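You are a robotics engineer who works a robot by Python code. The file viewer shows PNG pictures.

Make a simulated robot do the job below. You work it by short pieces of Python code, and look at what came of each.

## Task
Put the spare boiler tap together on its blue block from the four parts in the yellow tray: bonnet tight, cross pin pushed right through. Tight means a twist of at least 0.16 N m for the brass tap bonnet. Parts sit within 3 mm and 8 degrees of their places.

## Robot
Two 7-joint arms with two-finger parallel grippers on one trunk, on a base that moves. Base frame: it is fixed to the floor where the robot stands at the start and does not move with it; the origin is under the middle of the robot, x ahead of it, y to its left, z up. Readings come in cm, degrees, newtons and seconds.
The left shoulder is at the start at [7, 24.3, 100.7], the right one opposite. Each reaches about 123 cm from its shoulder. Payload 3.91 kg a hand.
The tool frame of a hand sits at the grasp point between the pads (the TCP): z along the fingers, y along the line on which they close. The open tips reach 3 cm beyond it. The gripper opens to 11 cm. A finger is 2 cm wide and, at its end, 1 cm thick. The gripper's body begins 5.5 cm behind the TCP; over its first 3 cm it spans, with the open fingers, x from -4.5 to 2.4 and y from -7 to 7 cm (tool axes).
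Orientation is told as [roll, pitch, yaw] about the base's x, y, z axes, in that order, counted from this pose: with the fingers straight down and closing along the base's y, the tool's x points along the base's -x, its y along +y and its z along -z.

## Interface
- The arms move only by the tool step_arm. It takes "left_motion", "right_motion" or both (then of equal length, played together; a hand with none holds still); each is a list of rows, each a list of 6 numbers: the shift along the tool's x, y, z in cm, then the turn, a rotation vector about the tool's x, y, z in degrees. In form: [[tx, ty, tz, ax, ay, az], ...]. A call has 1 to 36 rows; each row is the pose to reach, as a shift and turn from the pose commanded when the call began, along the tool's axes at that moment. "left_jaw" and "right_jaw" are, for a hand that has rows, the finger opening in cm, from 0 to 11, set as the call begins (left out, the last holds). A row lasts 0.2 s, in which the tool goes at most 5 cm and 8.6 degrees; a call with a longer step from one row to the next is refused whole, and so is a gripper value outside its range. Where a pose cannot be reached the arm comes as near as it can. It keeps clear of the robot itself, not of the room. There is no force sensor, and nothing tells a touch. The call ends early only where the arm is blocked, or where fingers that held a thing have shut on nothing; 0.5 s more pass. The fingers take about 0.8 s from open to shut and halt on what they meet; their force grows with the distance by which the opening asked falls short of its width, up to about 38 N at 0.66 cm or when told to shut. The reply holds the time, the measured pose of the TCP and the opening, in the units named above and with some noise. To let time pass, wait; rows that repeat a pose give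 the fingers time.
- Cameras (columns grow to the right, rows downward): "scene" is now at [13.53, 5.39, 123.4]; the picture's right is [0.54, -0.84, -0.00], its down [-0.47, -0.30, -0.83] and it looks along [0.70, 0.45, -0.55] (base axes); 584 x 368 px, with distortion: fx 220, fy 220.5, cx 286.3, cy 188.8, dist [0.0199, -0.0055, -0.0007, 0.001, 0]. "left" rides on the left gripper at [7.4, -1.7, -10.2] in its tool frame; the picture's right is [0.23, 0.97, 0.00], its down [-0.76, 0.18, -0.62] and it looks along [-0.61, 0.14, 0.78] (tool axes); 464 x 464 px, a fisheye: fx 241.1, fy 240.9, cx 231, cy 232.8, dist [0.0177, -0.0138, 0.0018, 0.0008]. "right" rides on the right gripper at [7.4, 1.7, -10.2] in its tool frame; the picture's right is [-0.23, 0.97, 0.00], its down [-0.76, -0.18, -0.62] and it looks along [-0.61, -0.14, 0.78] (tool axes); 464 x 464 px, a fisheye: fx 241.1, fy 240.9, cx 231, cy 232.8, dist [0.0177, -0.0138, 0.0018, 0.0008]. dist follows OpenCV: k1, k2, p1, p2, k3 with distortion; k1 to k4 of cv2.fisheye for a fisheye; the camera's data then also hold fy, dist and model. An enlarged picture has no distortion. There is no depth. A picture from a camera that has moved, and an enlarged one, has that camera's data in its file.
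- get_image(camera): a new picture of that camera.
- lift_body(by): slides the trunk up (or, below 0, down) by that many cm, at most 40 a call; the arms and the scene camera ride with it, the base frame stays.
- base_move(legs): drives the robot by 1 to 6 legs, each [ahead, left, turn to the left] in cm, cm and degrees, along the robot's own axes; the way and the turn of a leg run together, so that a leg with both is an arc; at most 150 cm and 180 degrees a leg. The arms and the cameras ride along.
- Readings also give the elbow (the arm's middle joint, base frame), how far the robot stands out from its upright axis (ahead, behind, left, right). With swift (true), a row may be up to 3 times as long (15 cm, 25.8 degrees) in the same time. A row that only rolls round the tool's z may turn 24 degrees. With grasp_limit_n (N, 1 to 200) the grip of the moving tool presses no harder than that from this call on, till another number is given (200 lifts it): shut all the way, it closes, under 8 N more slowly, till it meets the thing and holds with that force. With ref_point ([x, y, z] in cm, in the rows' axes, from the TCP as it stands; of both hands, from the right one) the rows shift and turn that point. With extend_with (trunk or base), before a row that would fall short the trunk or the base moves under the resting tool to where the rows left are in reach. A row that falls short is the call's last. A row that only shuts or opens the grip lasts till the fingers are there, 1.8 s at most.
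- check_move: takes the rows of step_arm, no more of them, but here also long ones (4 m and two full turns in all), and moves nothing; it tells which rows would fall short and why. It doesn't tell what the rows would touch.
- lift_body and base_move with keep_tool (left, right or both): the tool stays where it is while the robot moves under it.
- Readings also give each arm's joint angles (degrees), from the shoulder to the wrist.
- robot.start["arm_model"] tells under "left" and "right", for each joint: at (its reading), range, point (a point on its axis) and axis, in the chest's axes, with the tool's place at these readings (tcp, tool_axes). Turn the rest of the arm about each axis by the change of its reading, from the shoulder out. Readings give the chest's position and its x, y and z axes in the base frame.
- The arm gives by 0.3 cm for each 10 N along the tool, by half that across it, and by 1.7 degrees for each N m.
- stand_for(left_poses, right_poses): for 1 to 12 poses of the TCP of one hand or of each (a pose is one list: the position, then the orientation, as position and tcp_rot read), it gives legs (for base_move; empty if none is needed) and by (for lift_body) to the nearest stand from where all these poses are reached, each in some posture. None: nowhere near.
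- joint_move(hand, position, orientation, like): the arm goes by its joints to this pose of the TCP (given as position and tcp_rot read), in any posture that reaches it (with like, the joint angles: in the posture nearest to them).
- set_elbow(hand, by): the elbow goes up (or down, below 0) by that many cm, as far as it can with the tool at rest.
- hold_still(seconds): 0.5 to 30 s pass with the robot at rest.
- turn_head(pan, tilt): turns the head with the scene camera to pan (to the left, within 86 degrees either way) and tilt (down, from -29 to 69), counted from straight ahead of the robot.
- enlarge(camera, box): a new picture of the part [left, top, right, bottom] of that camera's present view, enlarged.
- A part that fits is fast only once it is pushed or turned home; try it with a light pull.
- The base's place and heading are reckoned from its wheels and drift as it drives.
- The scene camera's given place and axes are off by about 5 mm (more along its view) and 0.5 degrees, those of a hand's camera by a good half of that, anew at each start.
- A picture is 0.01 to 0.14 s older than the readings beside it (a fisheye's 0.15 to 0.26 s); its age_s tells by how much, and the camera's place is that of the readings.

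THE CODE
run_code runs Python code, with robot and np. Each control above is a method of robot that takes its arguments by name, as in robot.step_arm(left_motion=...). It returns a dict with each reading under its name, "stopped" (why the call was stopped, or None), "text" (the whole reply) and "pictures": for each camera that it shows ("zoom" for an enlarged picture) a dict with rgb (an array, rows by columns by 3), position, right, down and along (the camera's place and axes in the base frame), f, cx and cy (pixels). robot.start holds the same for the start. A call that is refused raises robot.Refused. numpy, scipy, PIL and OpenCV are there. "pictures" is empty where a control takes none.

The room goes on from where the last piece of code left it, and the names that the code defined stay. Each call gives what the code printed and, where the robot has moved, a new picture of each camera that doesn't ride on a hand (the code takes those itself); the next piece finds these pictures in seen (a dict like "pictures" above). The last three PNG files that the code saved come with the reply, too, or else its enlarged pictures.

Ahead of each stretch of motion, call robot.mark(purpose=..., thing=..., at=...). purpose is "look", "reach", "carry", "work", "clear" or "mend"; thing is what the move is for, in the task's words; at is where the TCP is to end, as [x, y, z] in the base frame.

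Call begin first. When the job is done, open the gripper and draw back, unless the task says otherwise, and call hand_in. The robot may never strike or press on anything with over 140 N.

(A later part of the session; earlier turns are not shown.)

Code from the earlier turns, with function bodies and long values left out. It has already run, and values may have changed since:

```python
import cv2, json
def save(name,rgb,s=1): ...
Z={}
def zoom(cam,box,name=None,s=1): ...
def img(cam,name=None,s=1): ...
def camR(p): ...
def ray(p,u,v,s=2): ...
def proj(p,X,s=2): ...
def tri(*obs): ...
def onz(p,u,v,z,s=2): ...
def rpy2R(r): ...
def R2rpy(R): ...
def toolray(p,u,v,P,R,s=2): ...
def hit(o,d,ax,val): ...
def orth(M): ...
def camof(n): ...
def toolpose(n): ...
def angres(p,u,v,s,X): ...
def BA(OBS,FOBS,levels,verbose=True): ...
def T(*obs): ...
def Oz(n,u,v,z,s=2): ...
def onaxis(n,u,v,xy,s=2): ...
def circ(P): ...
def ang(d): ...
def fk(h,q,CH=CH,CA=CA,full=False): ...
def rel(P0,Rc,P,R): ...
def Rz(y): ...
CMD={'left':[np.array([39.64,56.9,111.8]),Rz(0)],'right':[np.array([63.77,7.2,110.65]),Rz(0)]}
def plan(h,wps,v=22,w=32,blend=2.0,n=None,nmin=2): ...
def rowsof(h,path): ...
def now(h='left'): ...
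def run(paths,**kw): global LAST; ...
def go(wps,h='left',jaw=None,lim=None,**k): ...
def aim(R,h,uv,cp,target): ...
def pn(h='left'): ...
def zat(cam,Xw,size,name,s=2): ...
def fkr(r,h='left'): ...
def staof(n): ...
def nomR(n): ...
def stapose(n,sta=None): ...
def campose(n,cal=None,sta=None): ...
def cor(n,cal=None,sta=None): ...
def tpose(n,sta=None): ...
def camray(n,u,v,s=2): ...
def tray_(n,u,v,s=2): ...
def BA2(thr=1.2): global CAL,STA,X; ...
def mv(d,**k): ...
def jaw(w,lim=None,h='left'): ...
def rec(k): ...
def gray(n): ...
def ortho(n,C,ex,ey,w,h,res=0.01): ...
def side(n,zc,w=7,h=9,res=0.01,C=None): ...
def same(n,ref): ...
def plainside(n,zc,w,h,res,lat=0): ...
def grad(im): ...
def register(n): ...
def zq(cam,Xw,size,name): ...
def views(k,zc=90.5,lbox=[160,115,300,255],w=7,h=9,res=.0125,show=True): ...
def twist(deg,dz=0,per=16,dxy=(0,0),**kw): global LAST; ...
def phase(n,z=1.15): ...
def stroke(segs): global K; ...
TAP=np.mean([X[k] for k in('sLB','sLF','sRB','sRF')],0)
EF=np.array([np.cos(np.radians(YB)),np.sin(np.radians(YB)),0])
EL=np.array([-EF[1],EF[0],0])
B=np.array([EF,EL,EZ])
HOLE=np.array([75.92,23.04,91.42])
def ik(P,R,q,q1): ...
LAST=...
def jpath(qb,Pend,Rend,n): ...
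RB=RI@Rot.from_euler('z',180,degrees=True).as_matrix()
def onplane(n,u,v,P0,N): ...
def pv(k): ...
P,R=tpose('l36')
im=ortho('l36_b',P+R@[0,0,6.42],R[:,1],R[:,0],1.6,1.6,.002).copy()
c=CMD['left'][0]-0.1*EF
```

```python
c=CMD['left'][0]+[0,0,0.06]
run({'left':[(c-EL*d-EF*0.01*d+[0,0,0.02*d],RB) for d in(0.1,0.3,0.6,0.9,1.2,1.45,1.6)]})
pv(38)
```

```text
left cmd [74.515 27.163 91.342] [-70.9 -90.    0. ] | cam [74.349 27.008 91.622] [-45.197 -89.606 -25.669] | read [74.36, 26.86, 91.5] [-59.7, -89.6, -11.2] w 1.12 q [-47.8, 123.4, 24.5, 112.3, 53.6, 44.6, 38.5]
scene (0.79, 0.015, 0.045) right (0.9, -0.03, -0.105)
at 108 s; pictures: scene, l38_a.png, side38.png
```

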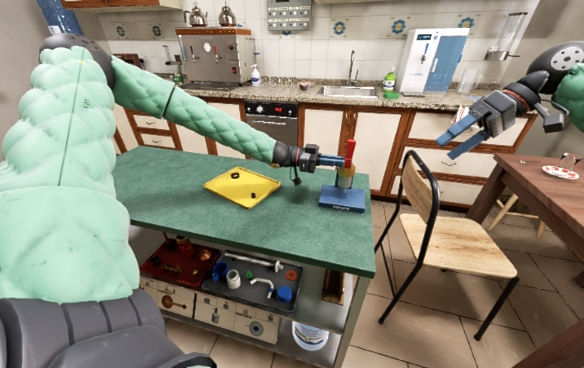

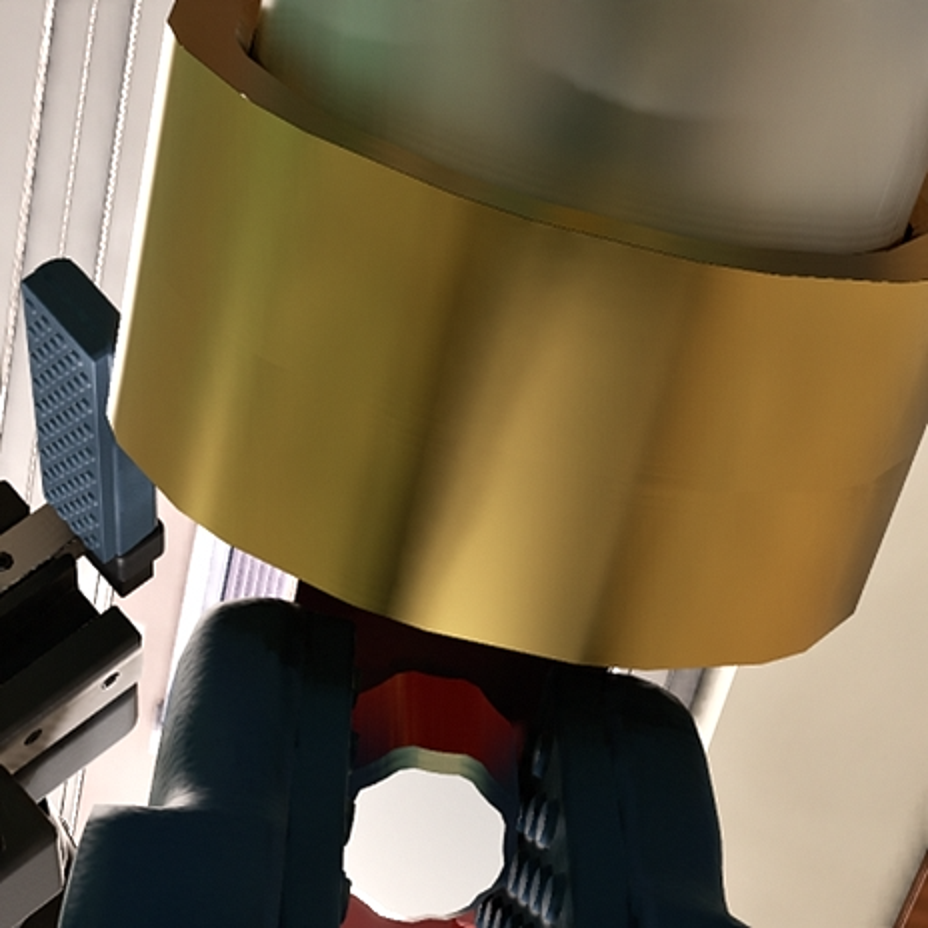

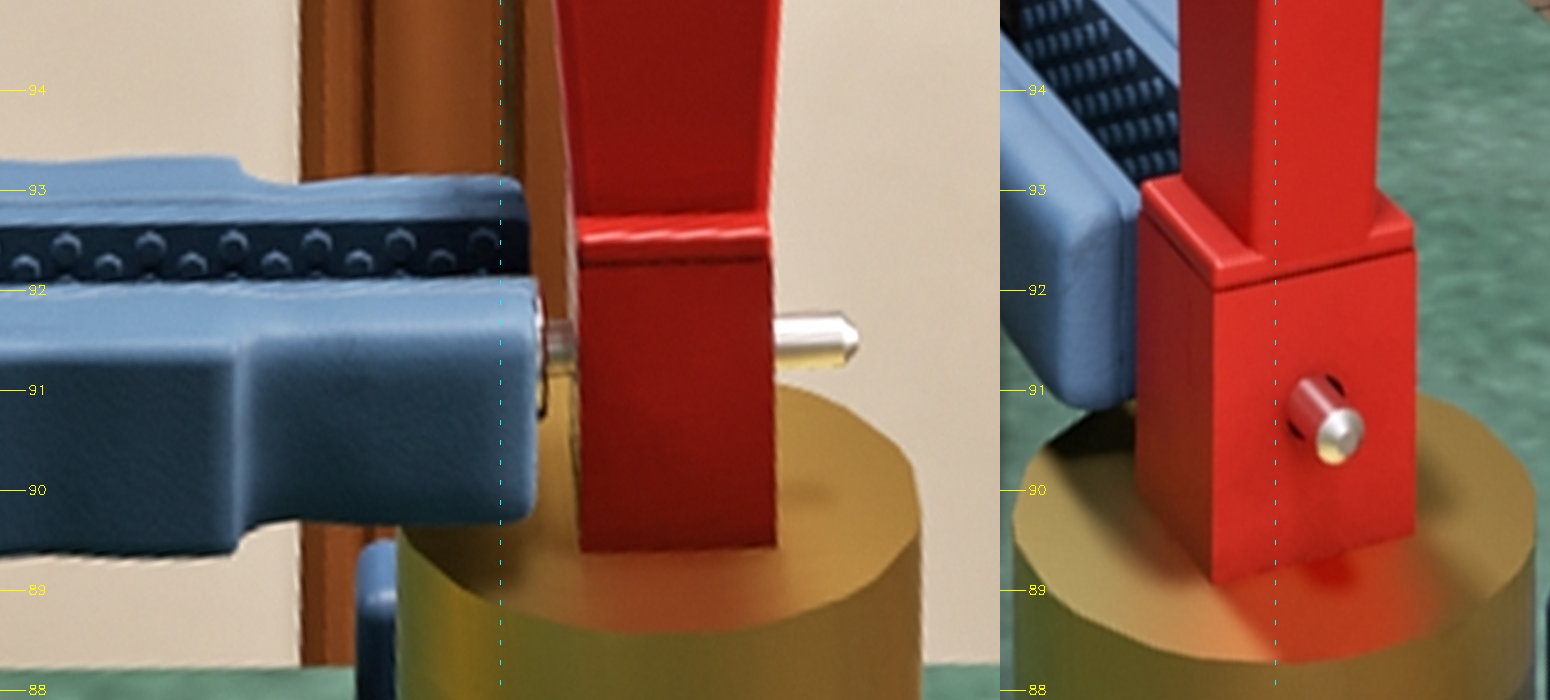

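```python
mv(-EL*0.55,n=4)
pv(39)
```

```text
left cmd [74.695 26.644 91.342] [-70.9 -90.    0. ] | cam [74.382 26.64  91.679] [-16.599 -89.553 -54.294] | read [74.52, 26.63, 91.5] [-45.1, -89.7, -25.8] w 1.12 q [-48.1, 123.7, 24.9, 112.3, 54.0, 44.3, 38.2]
scene (0.8, 0.015, 0.06) right (0.9, -0.075, -0.12)
at 109 s; pictures: scene, l39_a.png, side39.png
```

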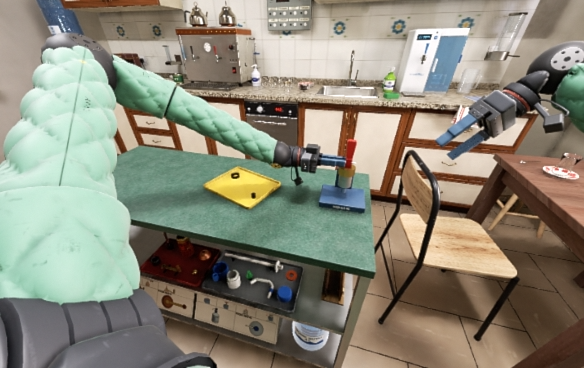

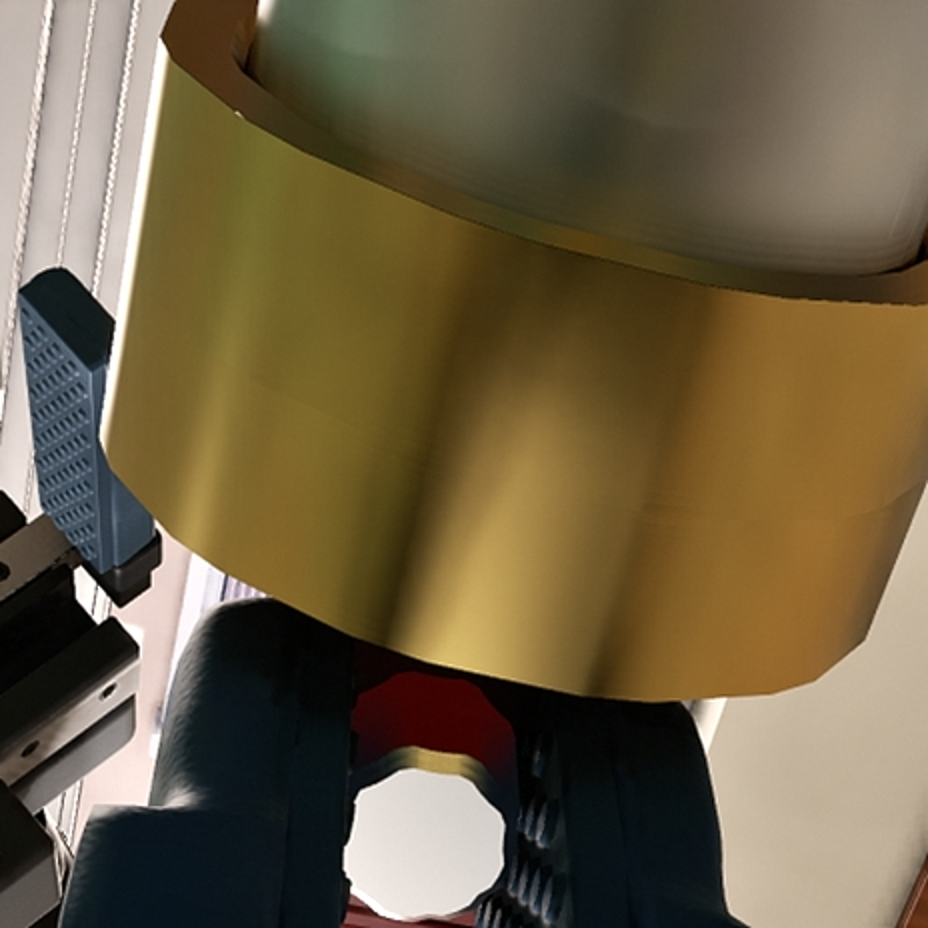

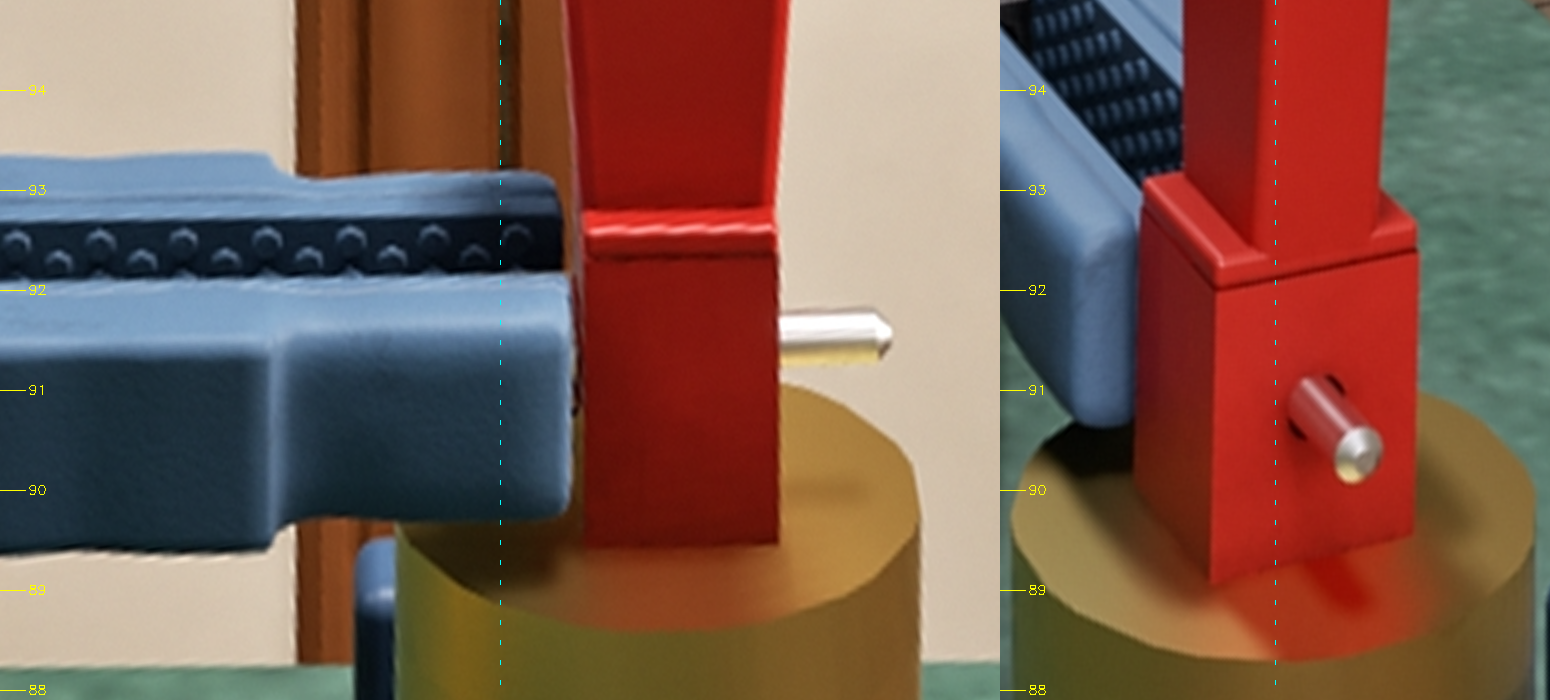

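```python
CHOME=CMD['left'][0].copy()
mv(EL*0.72+[0,0,-0.03],n=4)
pv(40)
```

```text
left cmd [74.459 27.324 91.312] [-70.9 -90.    0. ] | cam [74.243 27.06  91.643] [-48.158 -89.594 -22.697] | read [74.31, 27.04, 91.44] [-64.7, -89.7, -6.3] w 1.12 q [-47.6, 123.3, 24.4, 112.3, 53.4, 44.6, 38.6]
scene (0.78, 0.015, 0.03) right (0.9, -0.09, 0.09)
at 110 s; pictures: scene, l40_a.png, side40.png
```

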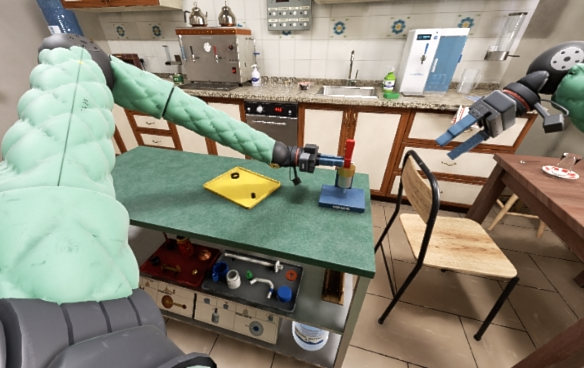

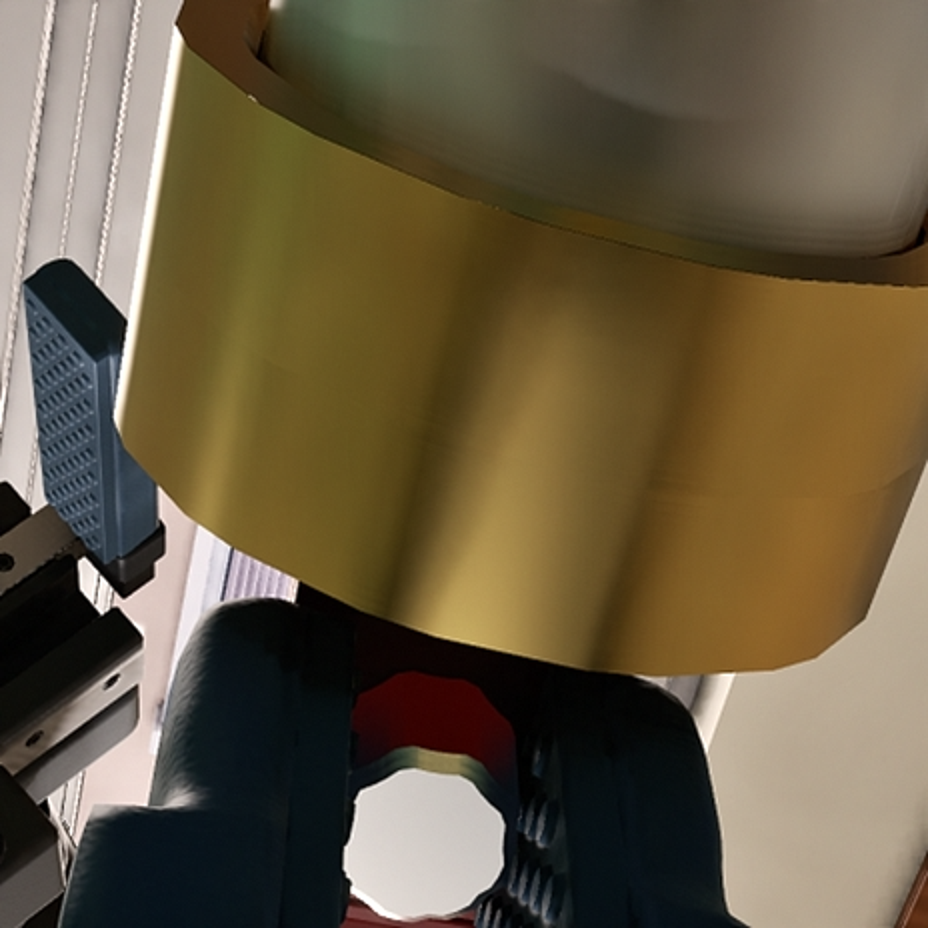

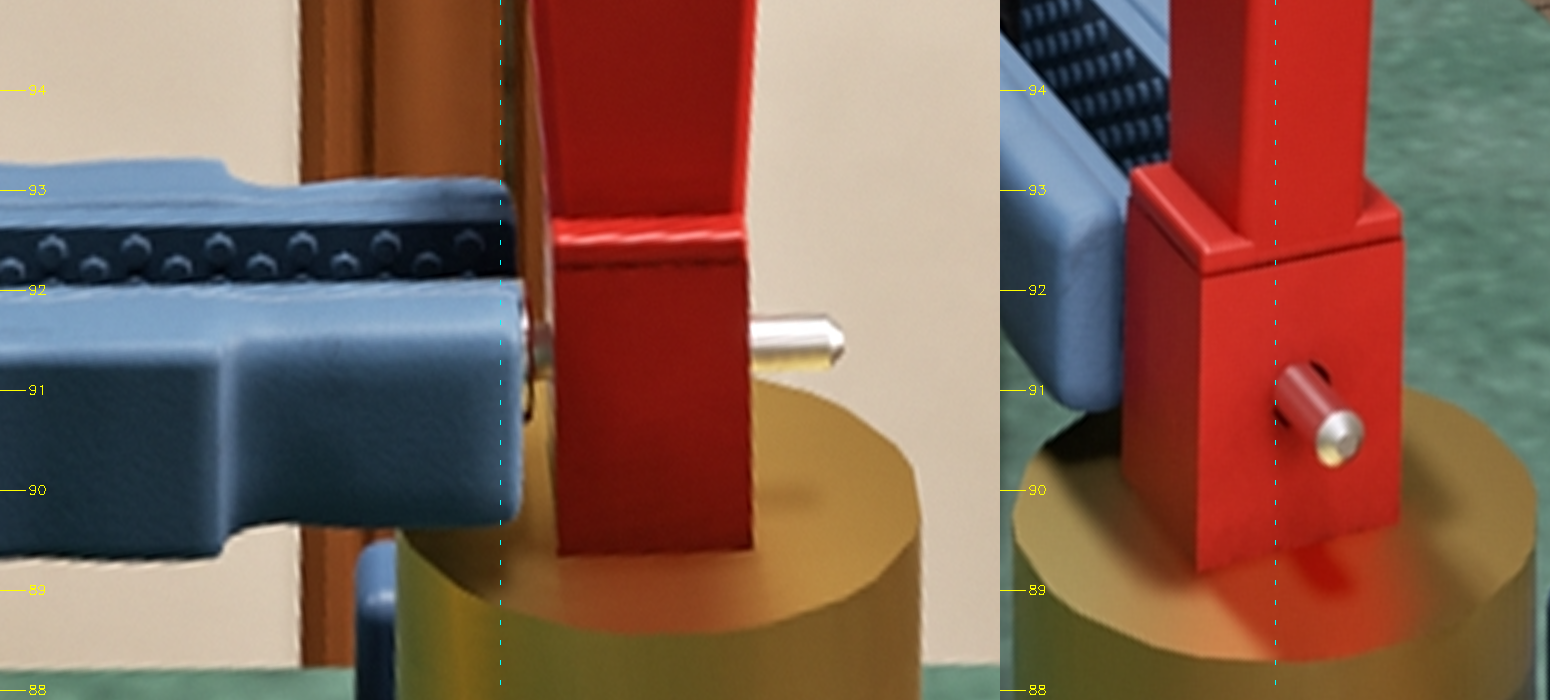

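```python
robot.mark(purpose='work',thing='cross pin',at=[float(x) for x in HOLE+EL*7.6-0.15*EF])
c=CMD['left'][0]+[0,0,-0.05]+0.03*EF
run({'left':[(c+EL*d+EF*0.01*d,RB) for d in(0.15,0.55,1.1,1.7,2.3,2.8,3.15,3.3)]})
pv(41)
```

```text
left cmd [73.439 30.463 91.262] [-70.9 -90.    0. ] | cam [73.364 30.249 91.471] [-56.466 -89.682 -14.519] | read [73.34, 30.34, 91.46] [-64.7, -89.7, -6.3] w 1.12 q [-44.7, 121.1, 20.9, 112.1, 50.0, 46.5, 41.0]
scene (0.8, 0.0, 0.06) right (0.9, -0.09, 0.105)
at 112 s; pictures: scene, l41_a.png, side41.png
```

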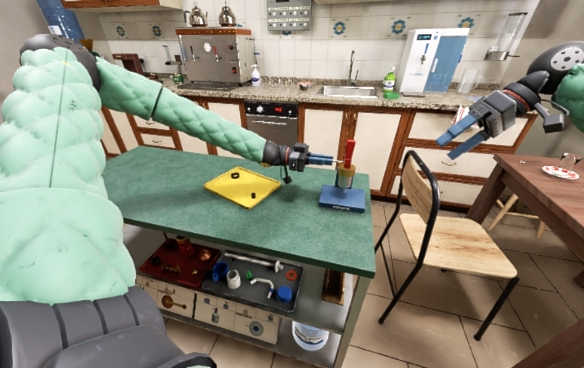

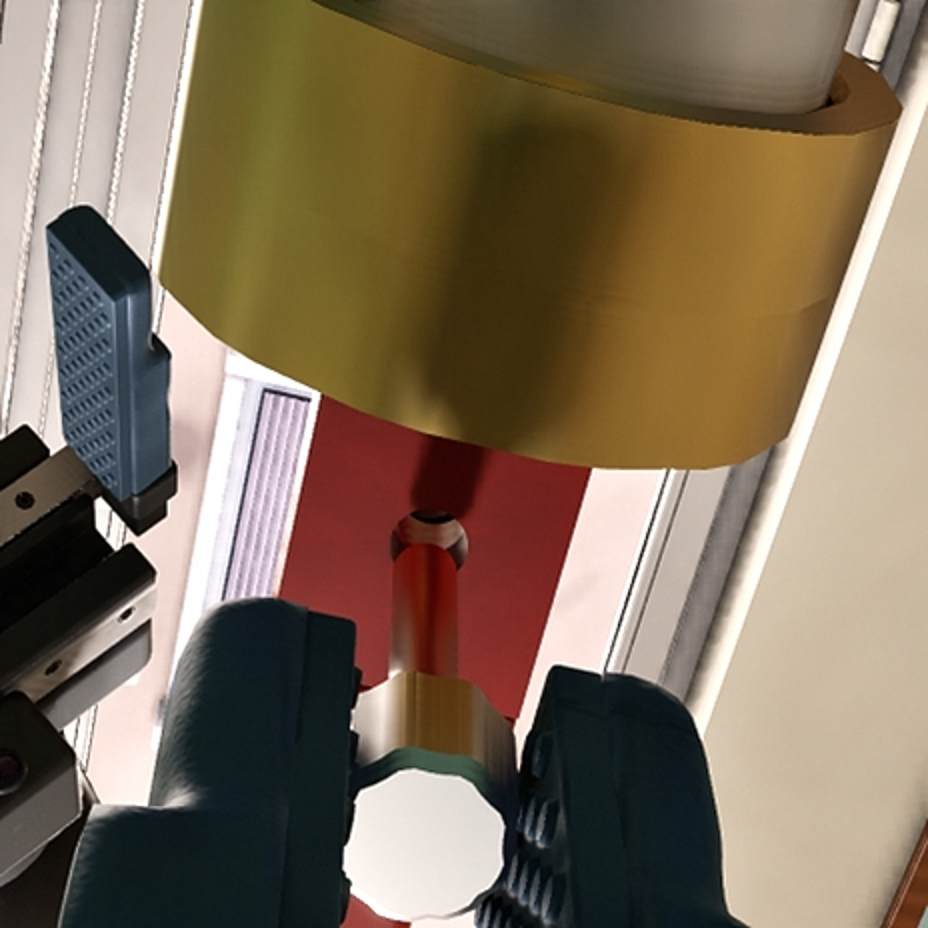

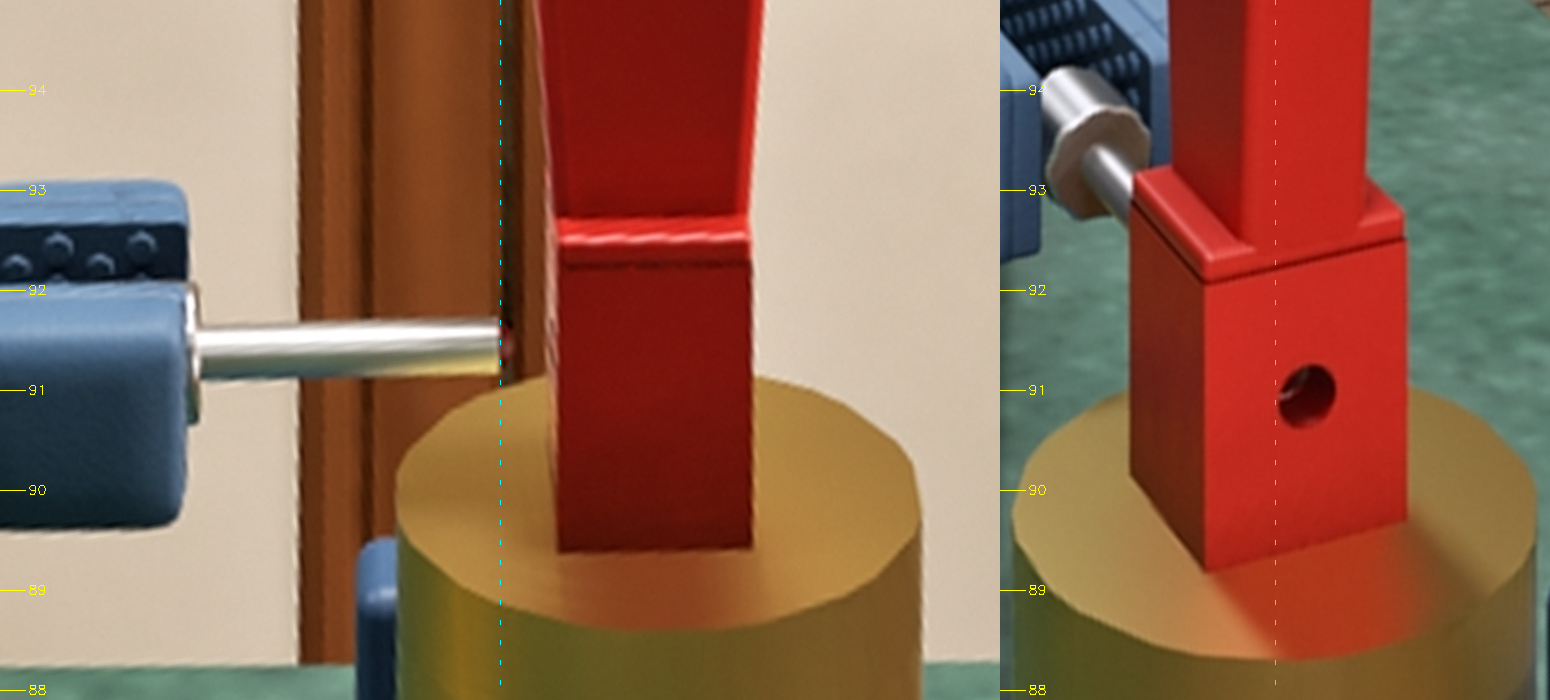

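```python
e=hit(*tray_('l41_a',429,545),2,6.68)-hit(*tray_('l41_a',425.5,571),2,6.164); print(e)
c=CMD['left'][0]+RB@[e[0],e[1],0]*0.7
end=CHOME-0.2*EL+[0,0,-0.04]+0.02*EF
print(B@(end-c))
fs=[.03,.09,.17,.27,.38,.49,.6,.7,.79,.86,.92,.97,1]
run({'left':[(c+(end-c)*f,RB) for f in fs]})
pv(42)
zat('scene',HOLE+EL*1,48,'s42_z')
```

```text
[-0.005  0.03   0.516]
[-0.064 -4.22   0.037]
left cmd [74.779 26.461 91.302] [-70.9 -90.    0. ] | cam [74.557 26.666 91.55 ] [-86.498 -89.756  15.718] | read [74.53, 26.64, 91.52] [-103.1, -89.7, 32.6] w 1.12 q [-48.5, 123.5, 25.4, 112.3, 54.2, 44.0, 37.9]
scene (0.82, 0.03, 0.045) right (0.91, -0.09, -0.03)
at 114 s; pictures: scene, l42_a.png, side42.png, s42_z.png
```

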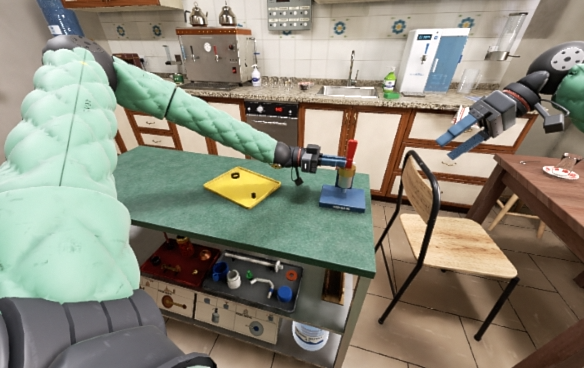

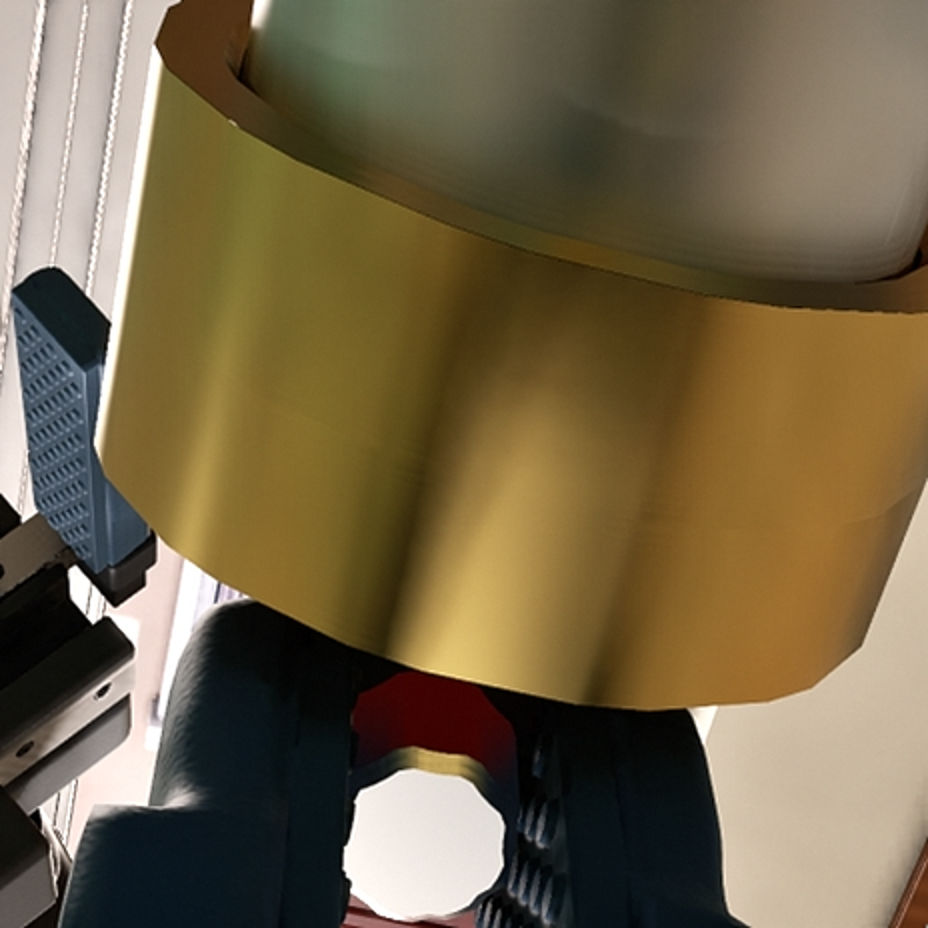

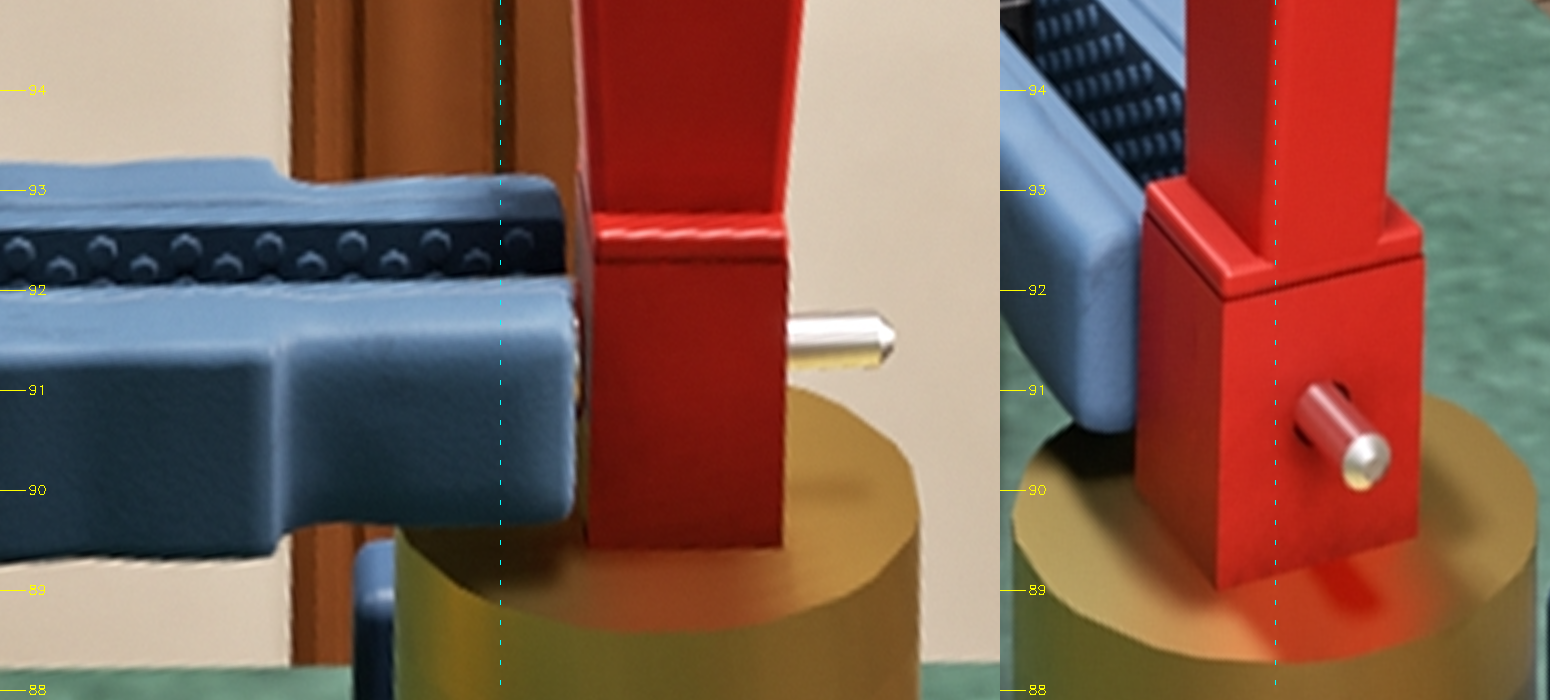

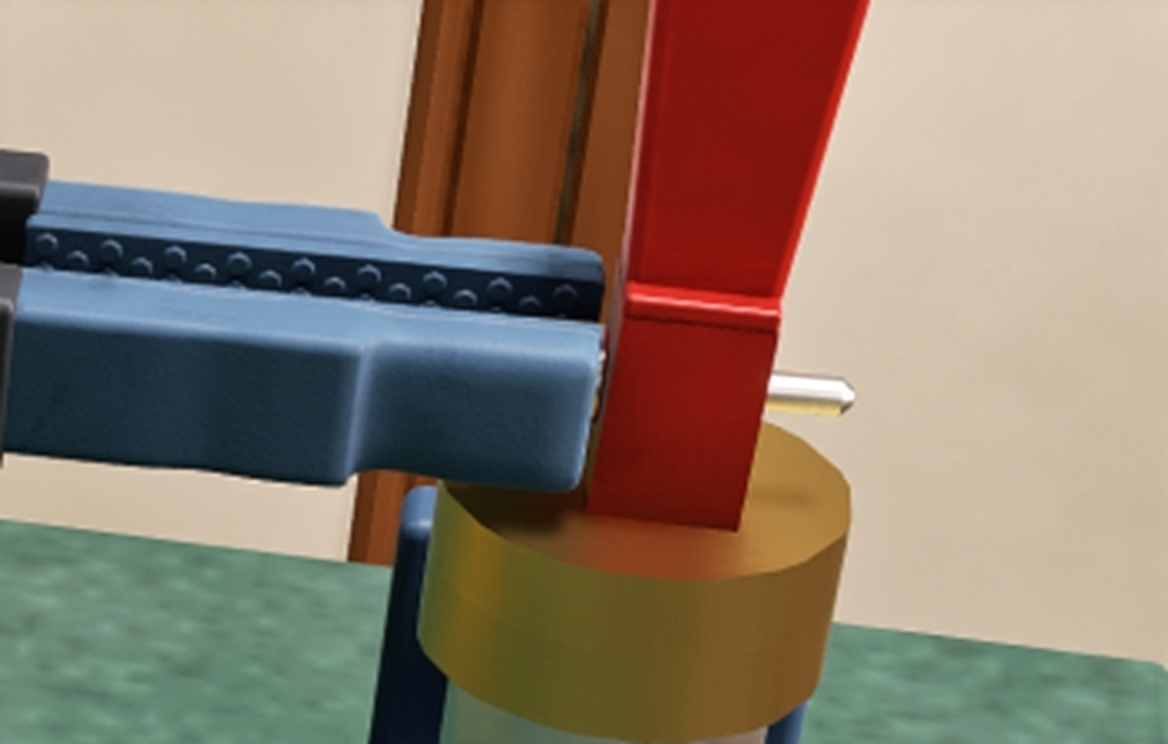

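```python
mv(EL*0.58+[0,0,0.02]-0.02*EF,n=4)
pv(43)
```

```text
left cmd [74.57  27.003 91.322] [-70.9 -90.    0. ] | cam [74.439 26.701 91.563] [-51.119 -89.65  -19.788] | read [74.49, 26.68, 91.53] [-57.8, -89.7, -13.2] w 1.12 q [-48.1, 123.4, 25.1, 112.4, 53.8, 44.2, 38.3]
scene (0.78, 0.015, 0.045) right (0.89, -0.21, 0.15)
at 115 s; pictures: scene, l43_a.png, side43.png
```

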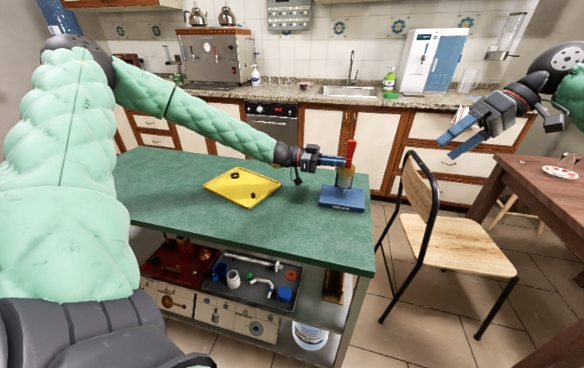

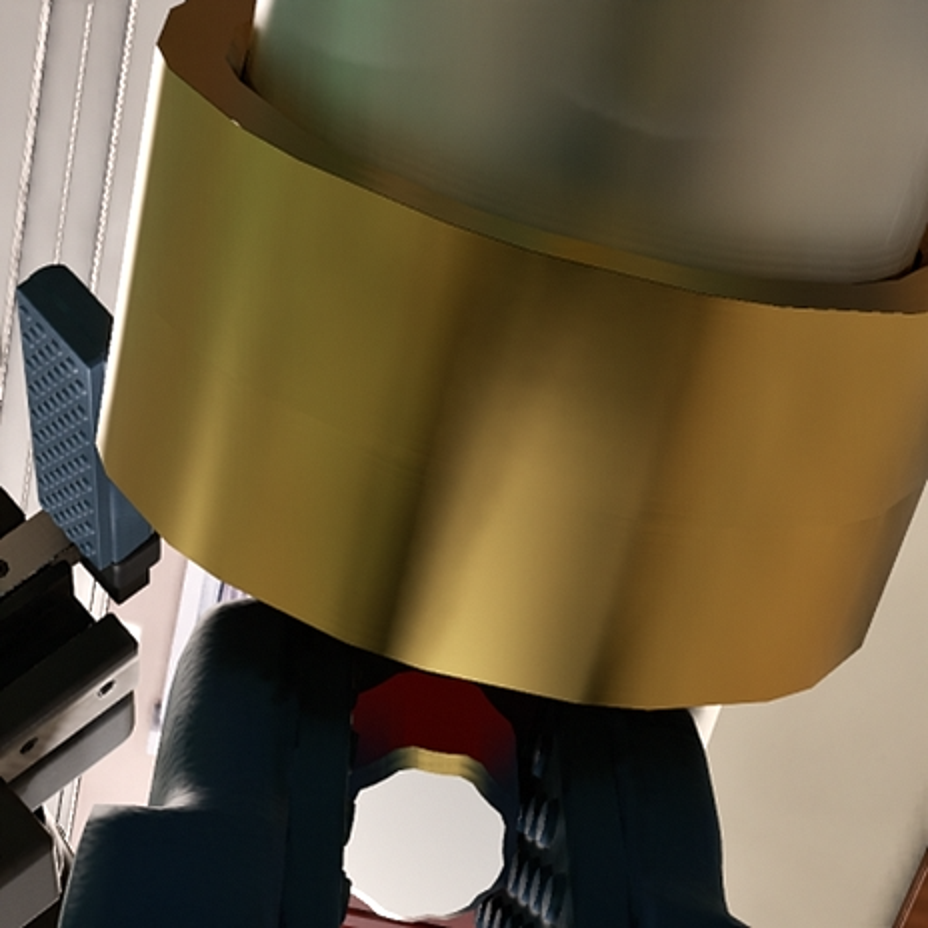

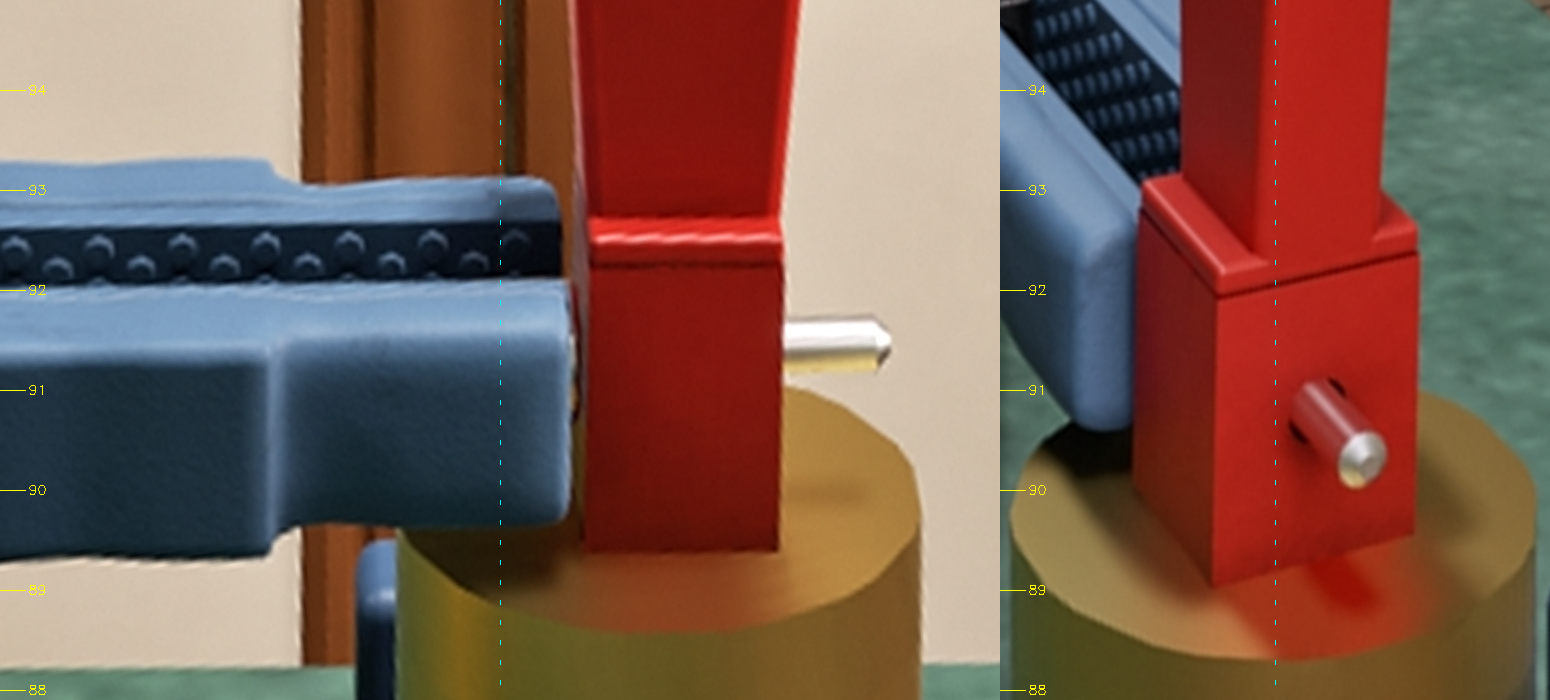

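```python
print(LAST['chest position'],LAST['chest axes'],[ (k,B@np.array(Z['s%d_a'%k]['position'])) for k in range(37,44)])
mv(EL*0.25,n=3)
pv(44)
print(B@np.array(Z['s44_a']['position']))
```

```text
[0.99, 0.16, 100.51] [[0.9999, -0.0006, -0.01], [0.0006, 1.0, -0.0021], [0.01, 0.0021, 0.9999]] [(37, array([ 14.887,   0.358, 123.34 ])), (38, array([ 14.893,   0.346, 123.34 ])), (39, array([ 14.903,   0.406, 123.34 ])), (40, array([ 14.902,   0.343, 123.34 ])), (41, array([ 14.874,   0.384, 123.35 ])), (42, array([ 14.904,   0.469, 123.35 ])), (43, array([ 14.928,   0.323, 123.33 ]))]
left cmd [74.489 27.239 91.322] [-70.9 -90.    0. ] | cam [74.25  26.844 91.6  ] [-53.932 -89.615 -17.065] | read [74.36, 26.99, 91.5] [-66.6, -89.8, -4.1] w 1.12 q [-48.0, 123.3, 24.8, 112.3, 53.4, 44.5, 38.5]
scene (0.78, 0.015, 0.045) right (0.9, -0.135, 0.06) 
[ 14.893   0.346 123.35 ]
at 116 s; pictures: scene, l44_a.png, side44.png
```

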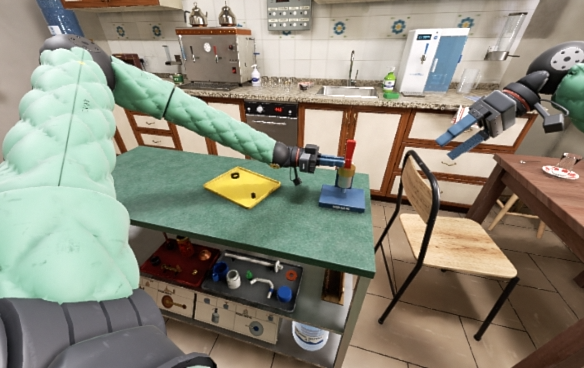

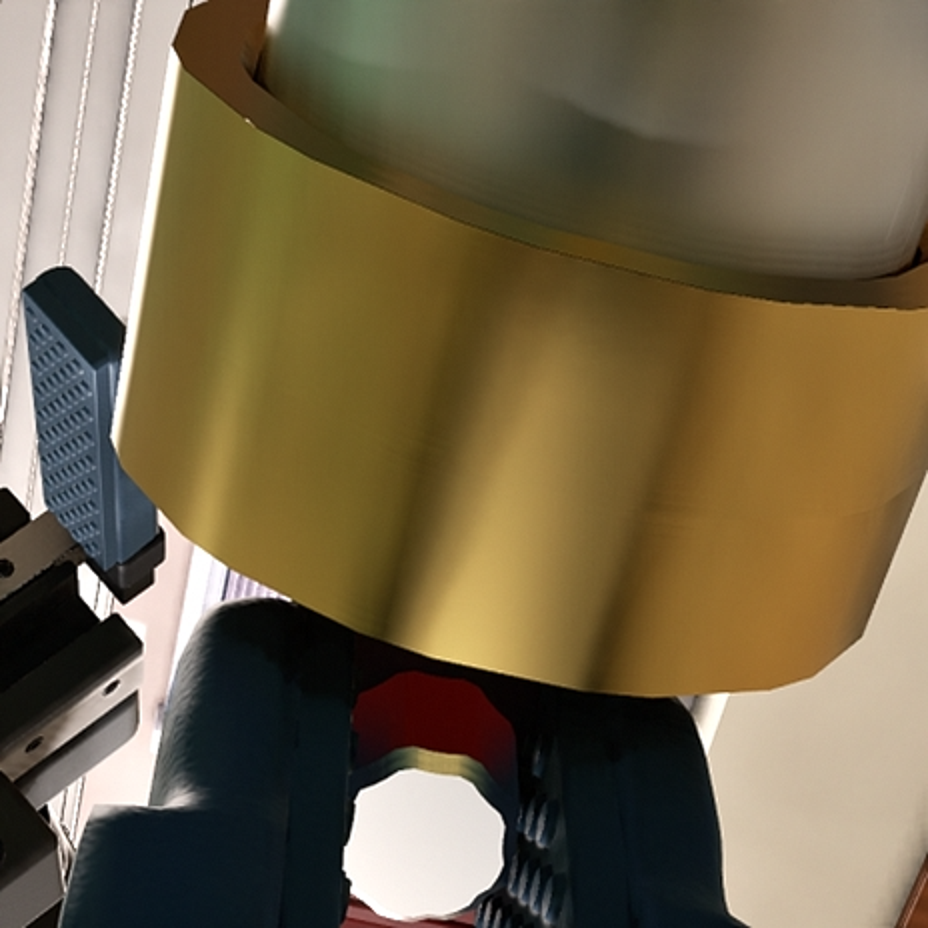

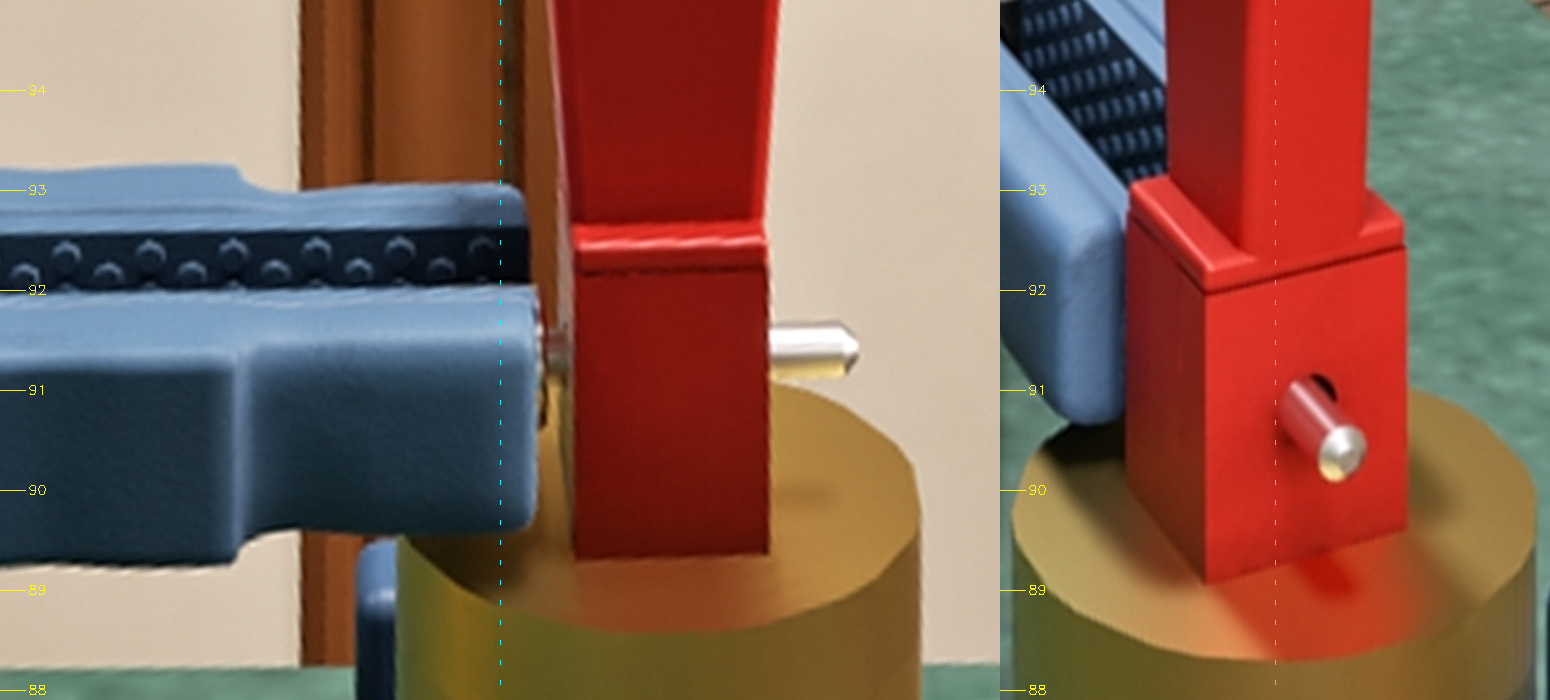

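```python
robot.mark(purpose='work',thing='cross pin',at=[float(x) for x in HOLE+EL*3.95-0.15*EF])
mv(-EL*0.28+[0,0,0.04],n=3)
pv(45)
```

```text
left cmd [74.58  26.974 91.362] [-70.9 -90.    0. ] | cam [74.362 26.715 91.675] [-42.824 -89.636 -28.184] | read [74.46, 26.78, 91.51] [-59.4, -89.7, -11.5] w 1.12 q [-48.1, 123.4, 25.0, 112.2, 53.6, 44.4, 38.5]
scene (0.78, 0.015, 0.045) right (0.9, -0.15, 0.045)
at 117 s; pictures: scene, l45_a.png, side45.png
```

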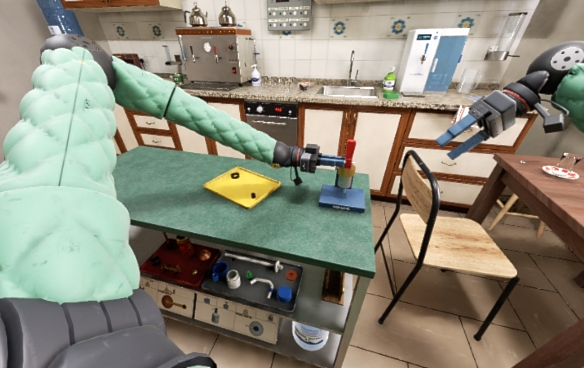

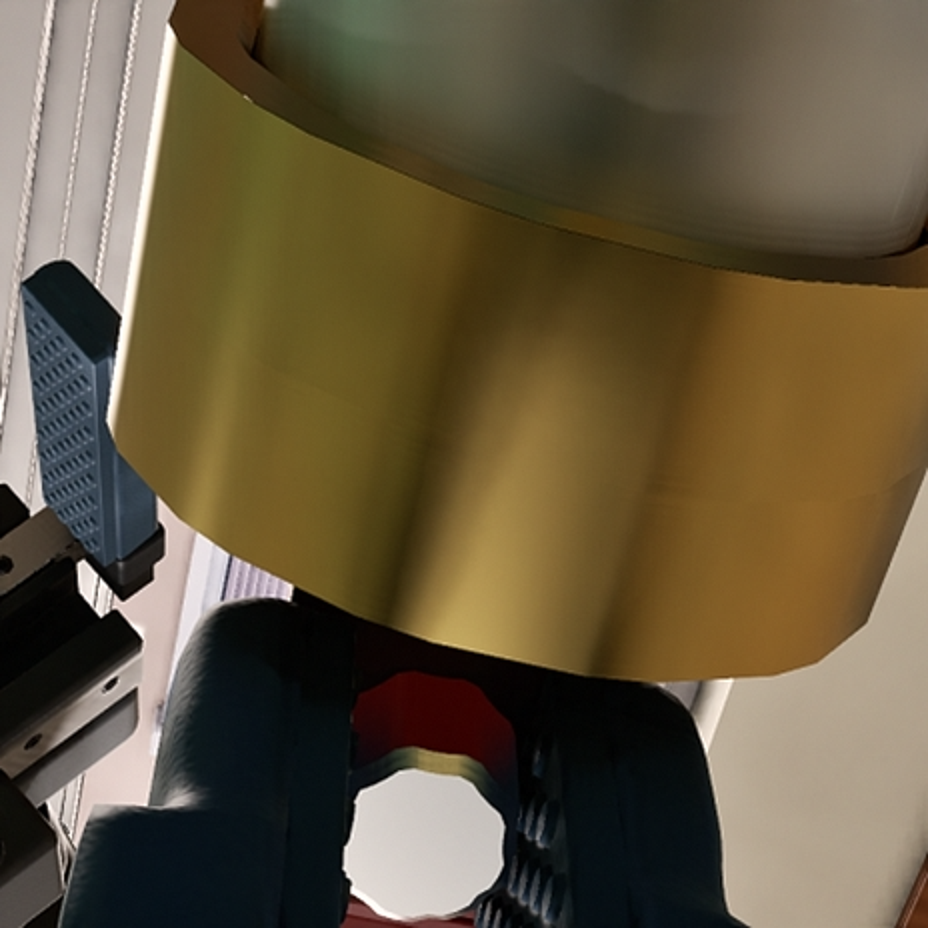

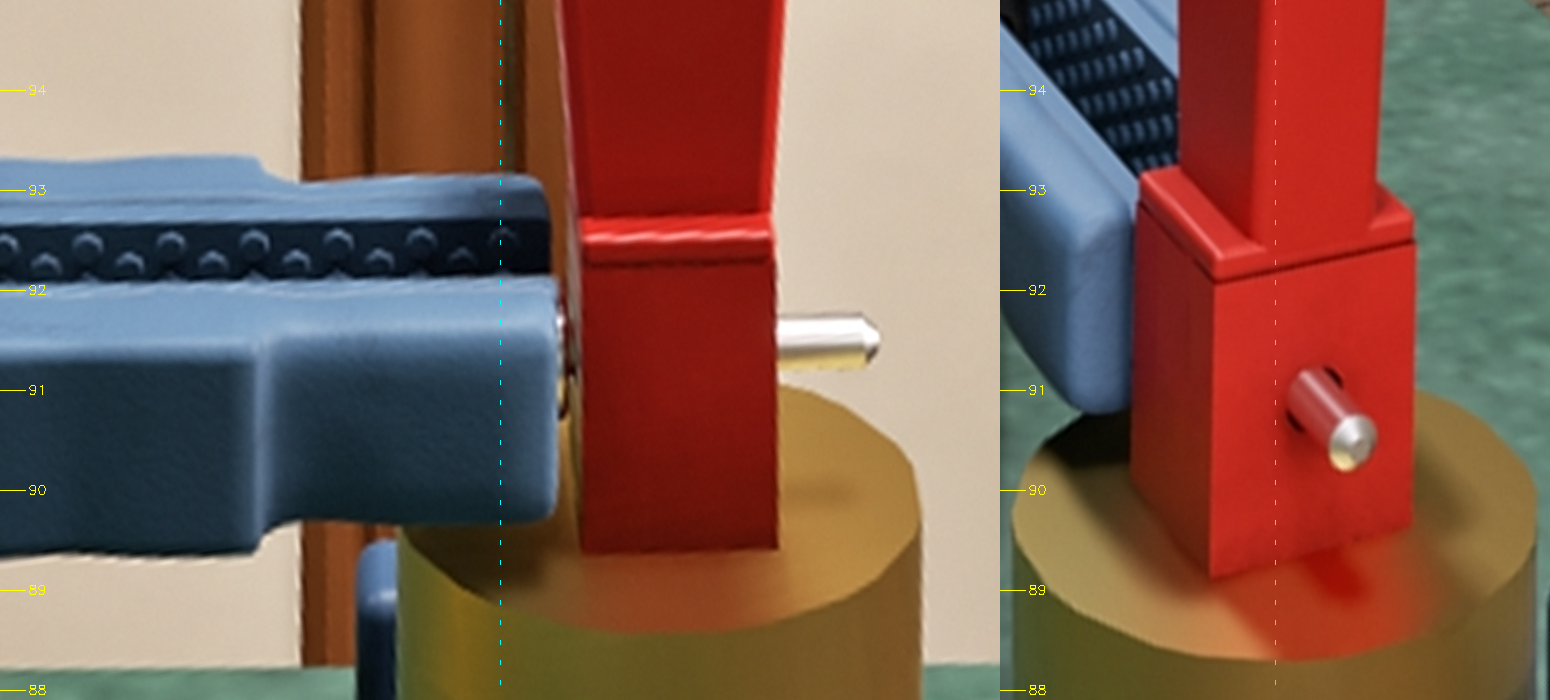

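```python
mv(-EL*0.2+[0,0,-0.02],n=2)
pv(46)
```

```text
left cmd [74.646 26.785 91.342] [-70.9 -90.    0. ] | cam [74.411 26.692 91.643] [-47.791 -89.667 -23.084] | read [74.46, 26.75, 91.5] [-56.6, -89.8, -14.2] w 1.12 q [-48.1, 123.5, 25.1, 112.3, 53.8, 44.2, 38.4]
scene (0.78, 0.015, 0.03) right (0.9, -0.15, 0.03)
at 118 s; pictures: scene, l46_a.png, side46.png
```

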